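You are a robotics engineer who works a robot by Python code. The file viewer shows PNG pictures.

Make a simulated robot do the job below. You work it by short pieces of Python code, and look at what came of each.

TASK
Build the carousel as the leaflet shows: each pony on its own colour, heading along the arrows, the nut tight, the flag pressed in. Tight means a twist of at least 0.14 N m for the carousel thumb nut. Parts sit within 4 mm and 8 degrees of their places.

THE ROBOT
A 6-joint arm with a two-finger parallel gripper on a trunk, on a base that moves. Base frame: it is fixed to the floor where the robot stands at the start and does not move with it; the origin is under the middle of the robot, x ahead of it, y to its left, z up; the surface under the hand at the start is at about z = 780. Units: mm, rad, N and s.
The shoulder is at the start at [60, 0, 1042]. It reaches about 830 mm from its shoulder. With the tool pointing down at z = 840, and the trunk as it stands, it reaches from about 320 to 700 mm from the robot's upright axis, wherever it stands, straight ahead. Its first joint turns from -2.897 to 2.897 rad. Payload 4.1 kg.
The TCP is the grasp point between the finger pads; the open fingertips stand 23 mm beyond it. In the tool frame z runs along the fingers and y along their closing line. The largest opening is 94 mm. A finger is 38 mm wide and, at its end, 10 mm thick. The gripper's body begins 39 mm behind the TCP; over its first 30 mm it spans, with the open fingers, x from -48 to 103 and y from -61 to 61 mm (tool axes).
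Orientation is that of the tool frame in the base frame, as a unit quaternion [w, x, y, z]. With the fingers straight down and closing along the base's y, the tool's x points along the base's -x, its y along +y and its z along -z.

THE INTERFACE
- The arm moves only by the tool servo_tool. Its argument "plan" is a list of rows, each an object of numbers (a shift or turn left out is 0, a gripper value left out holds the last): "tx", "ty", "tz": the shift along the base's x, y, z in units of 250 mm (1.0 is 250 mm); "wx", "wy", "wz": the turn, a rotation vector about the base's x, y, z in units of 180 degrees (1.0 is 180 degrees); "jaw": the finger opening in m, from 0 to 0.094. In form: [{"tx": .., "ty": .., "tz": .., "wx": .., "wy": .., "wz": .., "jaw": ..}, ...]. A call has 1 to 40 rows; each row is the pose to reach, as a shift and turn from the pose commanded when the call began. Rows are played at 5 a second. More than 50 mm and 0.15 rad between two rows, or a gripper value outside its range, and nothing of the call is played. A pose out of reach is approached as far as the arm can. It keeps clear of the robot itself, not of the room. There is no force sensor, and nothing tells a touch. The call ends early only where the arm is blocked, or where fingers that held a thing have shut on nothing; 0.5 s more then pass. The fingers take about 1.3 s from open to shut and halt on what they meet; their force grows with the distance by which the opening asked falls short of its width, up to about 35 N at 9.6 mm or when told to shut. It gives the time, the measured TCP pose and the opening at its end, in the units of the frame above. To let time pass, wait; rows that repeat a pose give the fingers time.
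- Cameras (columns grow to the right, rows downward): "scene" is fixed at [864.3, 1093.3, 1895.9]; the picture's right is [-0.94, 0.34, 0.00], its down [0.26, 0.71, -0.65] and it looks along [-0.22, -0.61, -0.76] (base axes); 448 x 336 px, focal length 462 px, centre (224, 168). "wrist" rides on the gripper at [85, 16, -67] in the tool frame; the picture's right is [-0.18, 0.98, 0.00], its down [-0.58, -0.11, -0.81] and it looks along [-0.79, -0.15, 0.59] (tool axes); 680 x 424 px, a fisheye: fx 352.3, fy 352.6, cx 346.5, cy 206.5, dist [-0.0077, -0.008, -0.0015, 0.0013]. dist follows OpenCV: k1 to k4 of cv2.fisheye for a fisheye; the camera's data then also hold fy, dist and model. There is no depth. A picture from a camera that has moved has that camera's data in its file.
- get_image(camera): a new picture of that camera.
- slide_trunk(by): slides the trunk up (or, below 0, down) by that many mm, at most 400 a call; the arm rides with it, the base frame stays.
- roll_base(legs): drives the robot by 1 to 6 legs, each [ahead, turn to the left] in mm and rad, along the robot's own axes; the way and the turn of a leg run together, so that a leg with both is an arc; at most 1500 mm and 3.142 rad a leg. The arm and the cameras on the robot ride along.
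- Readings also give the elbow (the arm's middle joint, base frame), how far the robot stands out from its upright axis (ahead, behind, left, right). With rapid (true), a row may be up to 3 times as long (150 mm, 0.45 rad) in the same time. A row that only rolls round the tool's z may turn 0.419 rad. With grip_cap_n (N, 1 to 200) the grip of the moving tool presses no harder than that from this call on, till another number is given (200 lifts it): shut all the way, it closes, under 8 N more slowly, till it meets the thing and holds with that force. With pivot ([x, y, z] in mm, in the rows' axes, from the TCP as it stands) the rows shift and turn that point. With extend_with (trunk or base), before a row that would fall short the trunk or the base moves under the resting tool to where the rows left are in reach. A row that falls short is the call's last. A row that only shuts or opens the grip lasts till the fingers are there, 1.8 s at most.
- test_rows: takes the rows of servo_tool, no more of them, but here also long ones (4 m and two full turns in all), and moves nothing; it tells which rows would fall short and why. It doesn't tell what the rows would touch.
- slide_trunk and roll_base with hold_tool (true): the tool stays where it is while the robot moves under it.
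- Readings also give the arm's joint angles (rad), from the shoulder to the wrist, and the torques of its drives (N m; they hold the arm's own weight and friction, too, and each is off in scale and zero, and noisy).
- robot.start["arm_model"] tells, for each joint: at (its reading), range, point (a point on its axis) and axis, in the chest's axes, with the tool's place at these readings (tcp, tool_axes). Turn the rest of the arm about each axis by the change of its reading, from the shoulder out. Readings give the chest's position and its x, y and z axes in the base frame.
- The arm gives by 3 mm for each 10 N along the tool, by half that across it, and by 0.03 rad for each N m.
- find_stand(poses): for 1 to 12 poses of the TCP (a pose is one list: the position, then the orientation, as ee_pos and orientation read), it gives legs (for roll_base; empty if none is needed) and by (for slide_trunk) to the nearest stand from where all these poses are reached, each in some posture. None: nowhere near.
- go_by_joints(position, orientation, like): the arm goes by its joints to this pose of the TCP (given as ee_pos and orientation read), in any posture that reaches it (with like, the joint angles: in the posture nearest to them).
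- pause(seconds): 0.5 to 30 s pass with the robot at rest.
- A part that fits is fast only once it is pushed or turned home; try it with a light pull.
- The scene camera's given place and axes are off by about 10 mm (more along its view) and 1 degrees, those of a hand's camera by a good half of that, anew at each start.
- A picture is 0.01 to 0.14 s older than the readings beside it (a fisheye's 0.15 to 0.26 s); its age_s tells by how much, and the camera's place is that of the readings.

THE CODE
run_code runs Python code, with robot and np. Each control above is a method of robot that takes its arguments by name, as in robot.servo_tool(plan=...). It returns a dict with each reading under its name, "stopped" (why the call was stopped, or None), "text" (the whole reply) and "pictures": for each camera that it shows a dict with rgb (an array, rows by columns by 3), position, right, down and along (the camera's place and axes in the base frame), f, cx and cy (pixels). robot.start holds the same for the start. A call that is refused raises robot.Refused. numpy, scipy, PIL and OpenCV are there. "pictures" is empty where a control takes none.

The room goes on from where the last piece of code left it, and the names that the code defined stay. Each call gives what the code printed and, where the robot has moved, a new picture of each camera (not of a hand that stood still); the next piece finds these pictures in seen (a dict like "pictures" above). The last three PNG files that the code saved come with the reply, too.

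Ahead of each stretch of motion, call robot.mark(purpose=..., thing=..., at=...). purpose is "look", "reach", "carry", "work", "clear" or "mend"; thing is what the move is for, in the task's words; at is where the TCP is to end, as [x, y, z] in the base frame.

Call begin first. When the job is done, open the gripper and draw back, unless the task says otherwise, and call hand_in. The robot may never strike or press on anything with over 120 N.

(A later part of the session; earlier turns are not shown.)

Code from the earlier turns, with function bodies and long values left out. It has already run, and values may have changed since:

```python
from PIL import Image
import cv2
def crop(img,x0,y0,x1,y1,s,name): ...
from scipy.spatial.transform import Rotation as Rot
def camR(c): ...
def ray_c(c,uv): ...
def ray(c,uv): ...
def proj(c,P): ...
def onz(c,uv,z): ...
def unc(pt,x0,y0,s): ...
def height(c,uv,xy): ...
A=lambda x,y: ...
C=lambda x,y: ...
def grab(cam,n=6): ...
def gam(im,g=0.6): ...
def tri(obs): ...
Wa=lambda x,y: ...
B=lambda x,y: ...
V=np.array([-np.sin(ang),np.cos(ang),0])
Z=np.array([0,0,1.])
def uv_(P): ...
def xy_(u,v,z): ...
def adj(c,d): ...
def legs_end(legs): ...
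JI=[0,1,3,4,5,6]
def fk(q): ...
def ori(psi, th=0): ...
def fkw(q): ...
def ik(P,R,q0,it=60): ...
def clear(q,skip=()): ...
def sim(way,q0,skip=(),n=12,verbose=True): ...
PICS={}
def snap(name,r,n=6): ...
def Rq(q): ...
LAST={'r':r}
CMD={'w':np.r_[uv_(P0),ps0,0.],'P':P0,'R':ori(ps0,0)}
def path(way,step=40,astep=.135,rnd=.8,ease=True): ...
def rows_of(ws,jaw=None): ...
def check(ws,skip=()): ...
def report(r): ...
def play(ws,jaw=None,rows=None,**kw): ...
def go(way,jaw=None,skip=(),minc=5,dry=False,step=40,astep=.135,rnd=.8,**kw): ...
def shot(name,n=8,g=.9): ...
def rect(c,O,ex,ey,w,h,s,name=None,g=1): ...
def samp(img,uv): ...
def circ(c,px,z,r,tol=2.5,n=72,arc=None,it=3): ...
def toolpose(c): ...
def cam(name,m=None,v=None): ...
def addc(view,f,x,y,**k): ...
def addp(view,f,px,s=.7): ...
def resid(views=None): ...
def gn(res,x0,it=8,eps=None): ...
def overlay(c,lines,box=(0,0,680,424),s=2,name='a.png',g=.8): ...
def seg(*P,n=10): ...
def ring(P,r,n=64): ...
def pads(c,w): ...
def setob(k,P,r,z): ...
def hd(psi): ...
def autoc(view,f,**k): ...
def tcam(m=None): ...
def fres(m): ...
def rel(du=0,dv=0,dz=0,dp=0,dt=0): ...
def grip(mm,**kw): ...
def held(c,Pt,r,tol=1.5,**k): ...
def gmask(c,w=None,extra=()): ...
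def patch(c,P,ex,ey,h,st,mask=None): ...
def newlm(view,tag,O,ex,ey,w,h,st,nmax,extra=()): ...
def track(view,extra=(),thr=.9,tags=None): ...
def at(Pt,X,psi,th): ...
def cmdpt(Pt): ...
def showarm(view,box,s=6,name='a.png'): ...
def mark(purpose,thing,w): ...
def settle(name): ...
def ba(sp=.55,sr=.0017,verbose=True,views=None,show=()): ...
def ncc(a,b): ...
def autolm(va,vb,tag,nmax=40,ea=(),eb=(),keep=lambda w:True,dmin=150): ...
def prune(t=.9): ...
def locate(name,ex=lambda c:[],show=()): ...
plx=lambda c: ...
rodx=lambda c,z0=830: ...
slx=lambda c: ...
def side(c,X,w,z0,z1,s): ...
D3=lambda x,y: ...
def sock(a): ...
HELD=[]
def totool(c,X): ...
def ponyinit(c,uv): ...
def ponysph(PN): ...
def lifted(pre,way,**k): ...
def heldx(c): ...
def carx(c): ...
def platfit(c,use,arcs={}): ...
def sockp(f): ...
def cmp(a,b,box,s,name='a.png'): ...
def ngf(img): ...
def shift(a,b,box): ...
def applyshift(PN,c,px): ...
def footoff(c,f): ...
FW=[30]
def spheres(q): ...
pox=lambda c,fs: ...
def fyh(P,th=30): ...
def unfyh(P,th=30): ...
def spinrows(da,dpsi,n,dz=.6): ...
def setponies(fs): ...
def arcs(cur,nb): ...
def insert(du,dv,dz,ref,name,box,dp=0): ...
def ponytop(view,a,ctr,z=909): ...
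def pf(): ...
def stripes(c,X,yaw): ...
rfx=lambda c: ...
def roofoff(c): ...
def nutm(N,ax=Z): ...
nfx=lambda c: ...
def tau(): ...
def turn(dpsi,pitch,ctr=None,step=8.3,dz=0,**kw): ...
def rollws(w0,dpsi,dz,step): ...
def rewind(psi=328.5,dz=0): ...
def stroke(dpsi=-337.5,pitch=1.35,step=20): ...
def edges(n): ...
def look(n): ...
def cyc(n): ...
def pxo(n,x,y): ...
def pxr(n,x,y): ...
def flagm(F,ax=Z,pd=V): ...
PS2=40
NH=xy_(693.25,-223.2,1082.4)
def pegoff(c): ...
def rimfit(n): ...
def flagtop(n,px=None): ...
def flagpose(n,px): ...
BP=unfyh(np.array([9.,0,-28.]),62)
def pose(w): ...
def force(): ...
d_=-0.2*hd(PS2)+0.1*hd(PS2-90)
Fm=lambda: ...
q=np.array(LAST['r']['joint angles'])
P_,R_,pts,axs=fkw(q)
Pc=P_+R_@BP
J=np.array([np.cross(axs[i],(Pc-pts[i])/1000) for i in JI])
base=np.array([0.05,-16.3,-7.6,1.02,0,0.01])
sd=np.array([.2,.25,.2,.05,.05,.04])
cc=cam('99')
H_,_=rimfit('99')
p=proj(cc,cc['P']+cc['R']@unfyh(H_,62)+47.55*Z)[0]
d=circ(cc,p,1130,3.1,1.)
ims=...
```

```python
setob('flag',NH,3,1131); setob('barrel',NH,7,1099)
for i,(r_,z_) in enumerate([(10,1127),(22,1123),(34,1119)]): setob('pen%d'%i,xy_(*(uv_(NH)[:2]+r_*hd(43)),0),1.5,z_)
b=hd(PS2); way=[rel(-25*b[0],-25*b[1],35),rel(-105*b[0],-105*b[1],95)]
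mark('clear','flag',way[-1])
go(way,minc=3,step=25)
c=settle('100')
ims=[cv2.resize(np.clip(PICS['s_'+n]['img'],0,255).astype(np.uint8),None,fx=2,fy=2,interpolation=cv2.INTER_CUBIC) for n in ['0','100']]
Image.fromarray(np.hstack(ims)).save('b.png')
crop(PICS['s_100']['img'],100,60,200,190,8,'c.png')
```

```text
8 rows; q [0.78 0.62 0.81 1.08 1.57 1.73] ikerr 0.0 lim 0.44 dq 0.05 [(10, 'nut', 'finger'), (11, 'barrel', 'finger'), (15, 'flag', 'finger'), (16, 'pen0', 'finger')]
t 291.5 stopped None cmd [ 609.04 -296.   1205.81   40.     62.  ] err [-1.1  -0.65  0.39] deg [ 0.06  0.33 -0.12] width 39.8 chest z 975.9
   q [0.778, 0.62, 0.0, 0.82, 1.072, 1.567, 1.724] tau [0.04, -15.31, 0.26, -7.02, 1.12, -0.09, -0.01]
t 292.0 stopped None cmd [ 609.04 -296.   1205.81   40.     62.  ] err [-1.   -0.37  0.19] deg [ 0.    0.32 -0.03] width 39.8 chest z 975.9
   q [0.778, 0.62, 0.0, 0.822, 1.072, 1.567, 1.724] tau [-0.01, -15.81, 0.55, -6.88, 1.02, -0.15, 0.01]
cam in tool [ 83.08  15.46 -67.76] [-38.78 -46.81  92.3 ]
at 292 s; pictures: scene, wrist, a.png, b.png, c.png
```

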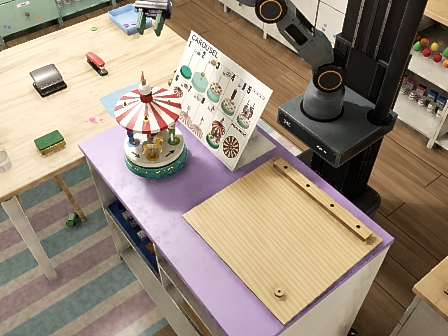

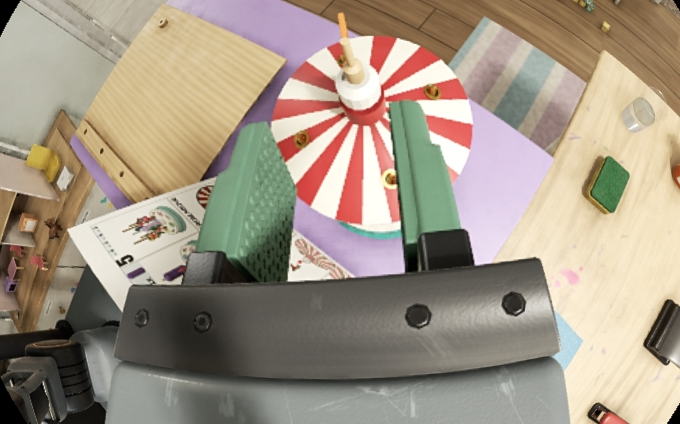

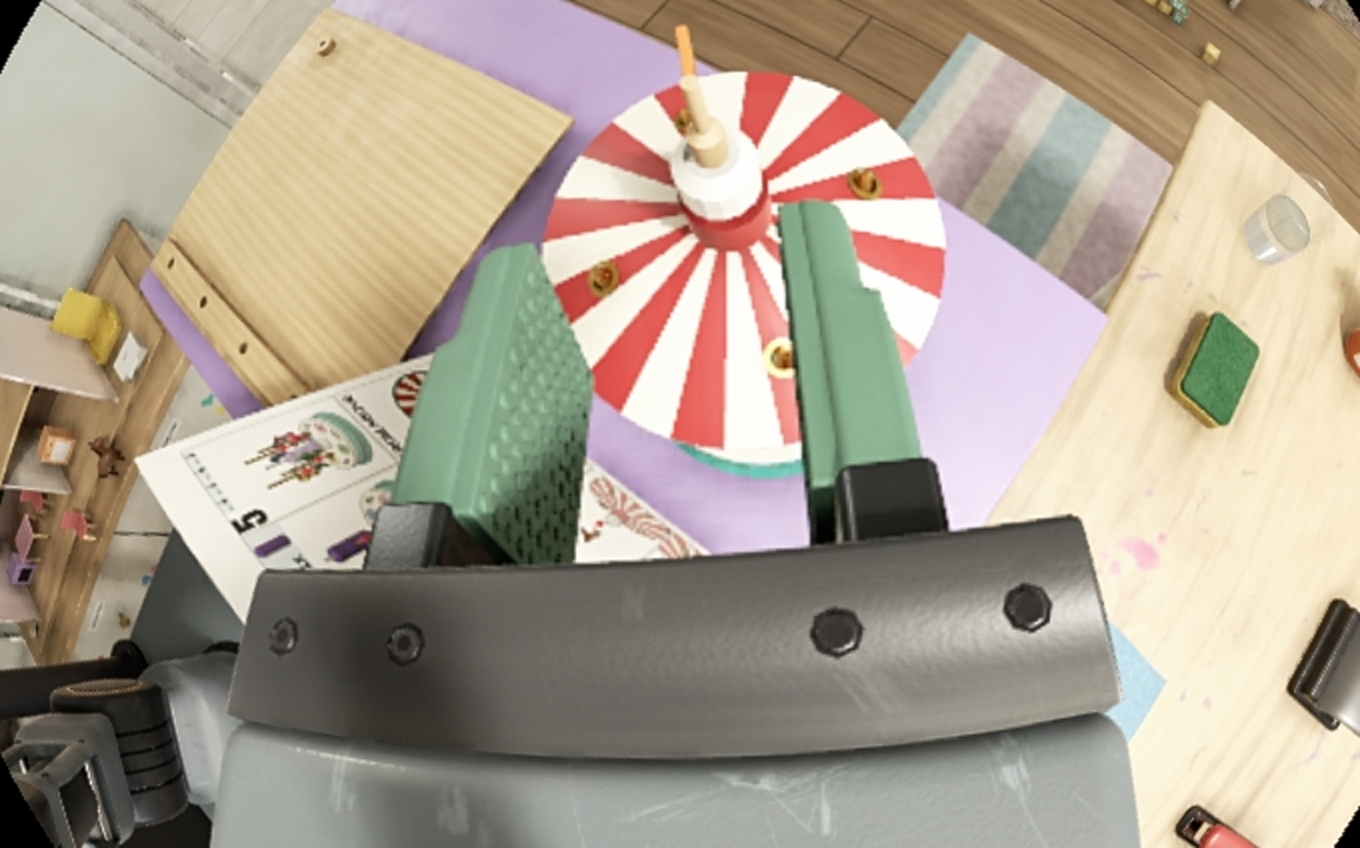

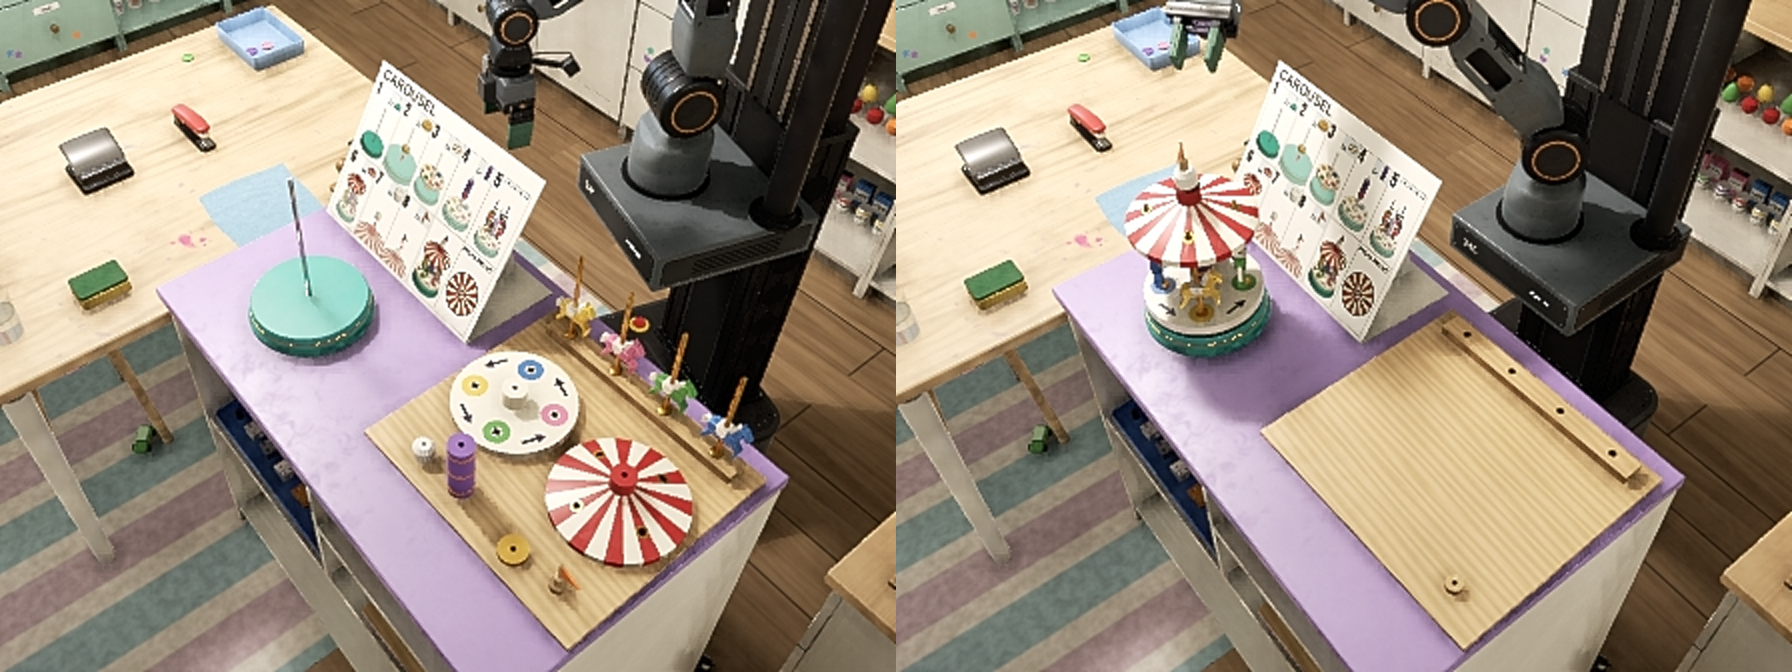

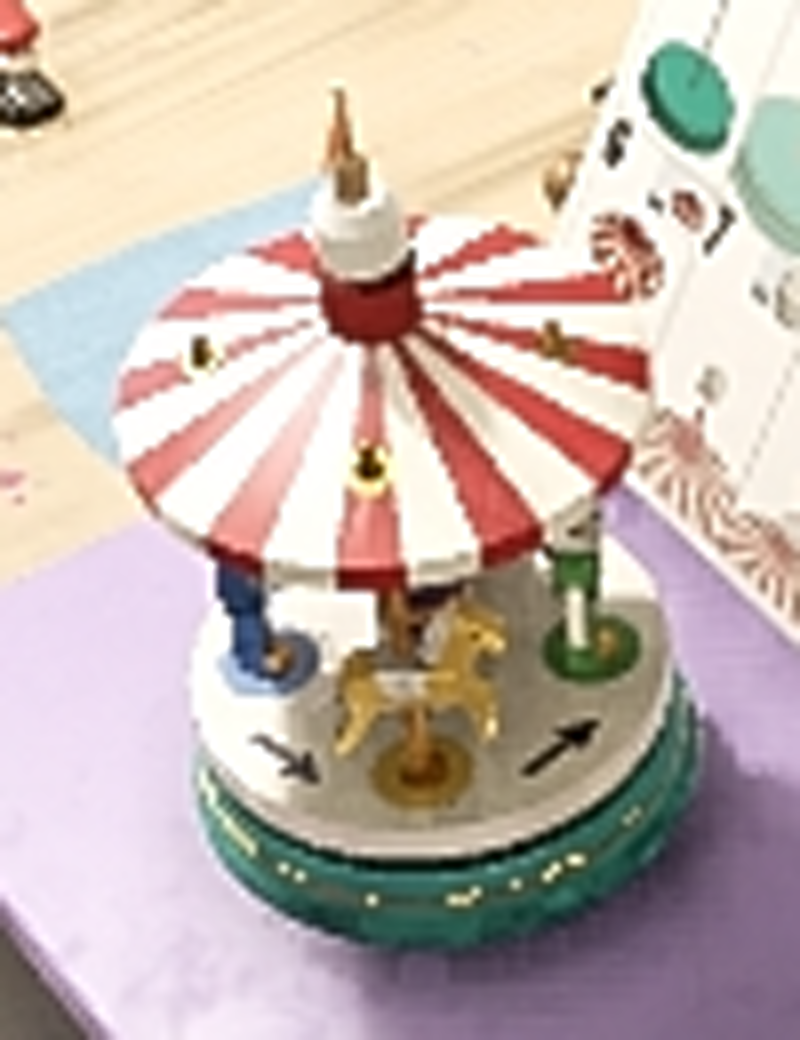

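```python
ims=[cv2.resize(np.clip(PICS['s_'+n]['img'][118:182,120:192],0,255).astype(np.uint8),None,fx=8,fy=8,interpolation=cv2.INTER_CUBIC) for n in ['56','65','100']]
Image.fromarray(np.hstack(ims)).save('a.png')
crop(gam(PICS['100']['img'],1.3),320,8,400,130,8,'b.png')
```

```text
at 292 s; pictures: a.png, b.png
```

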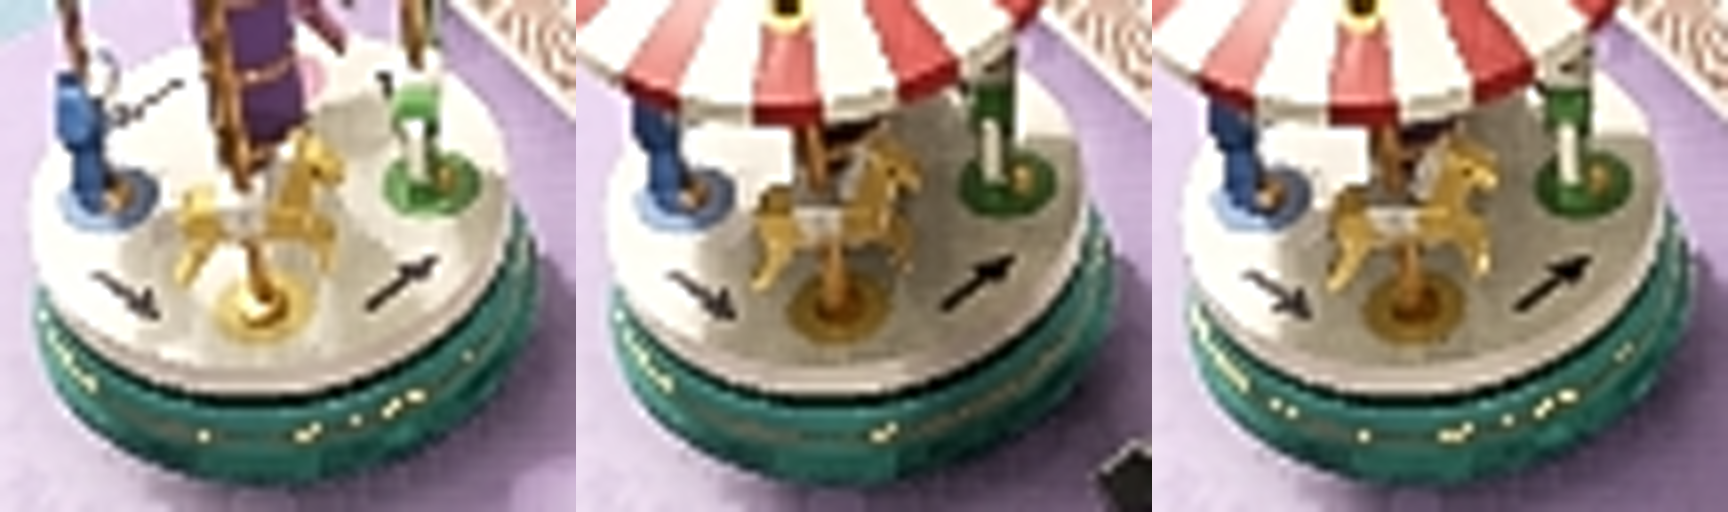

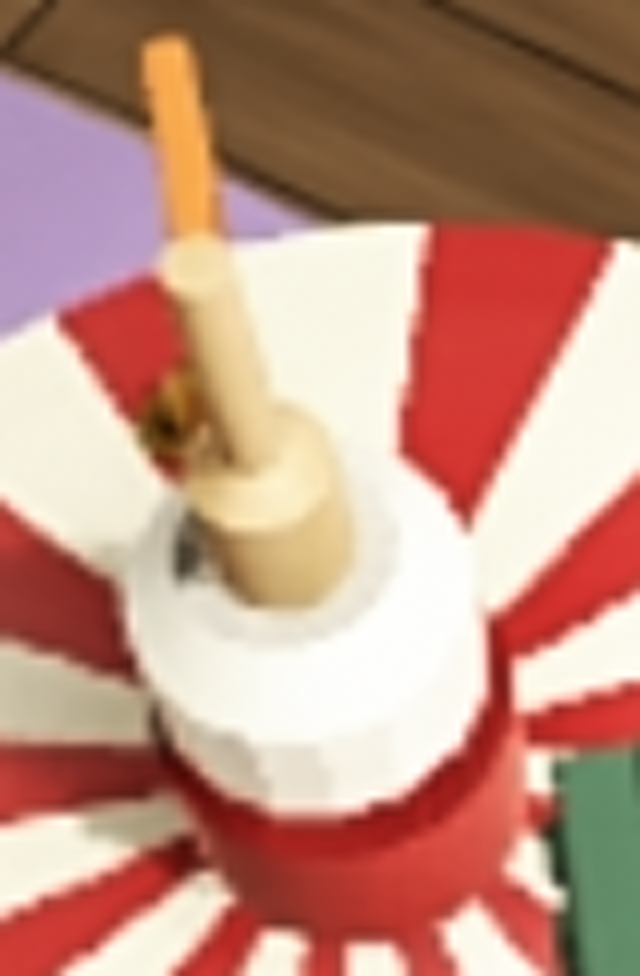

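Request:
hand_in()

```text
Handed in.
```

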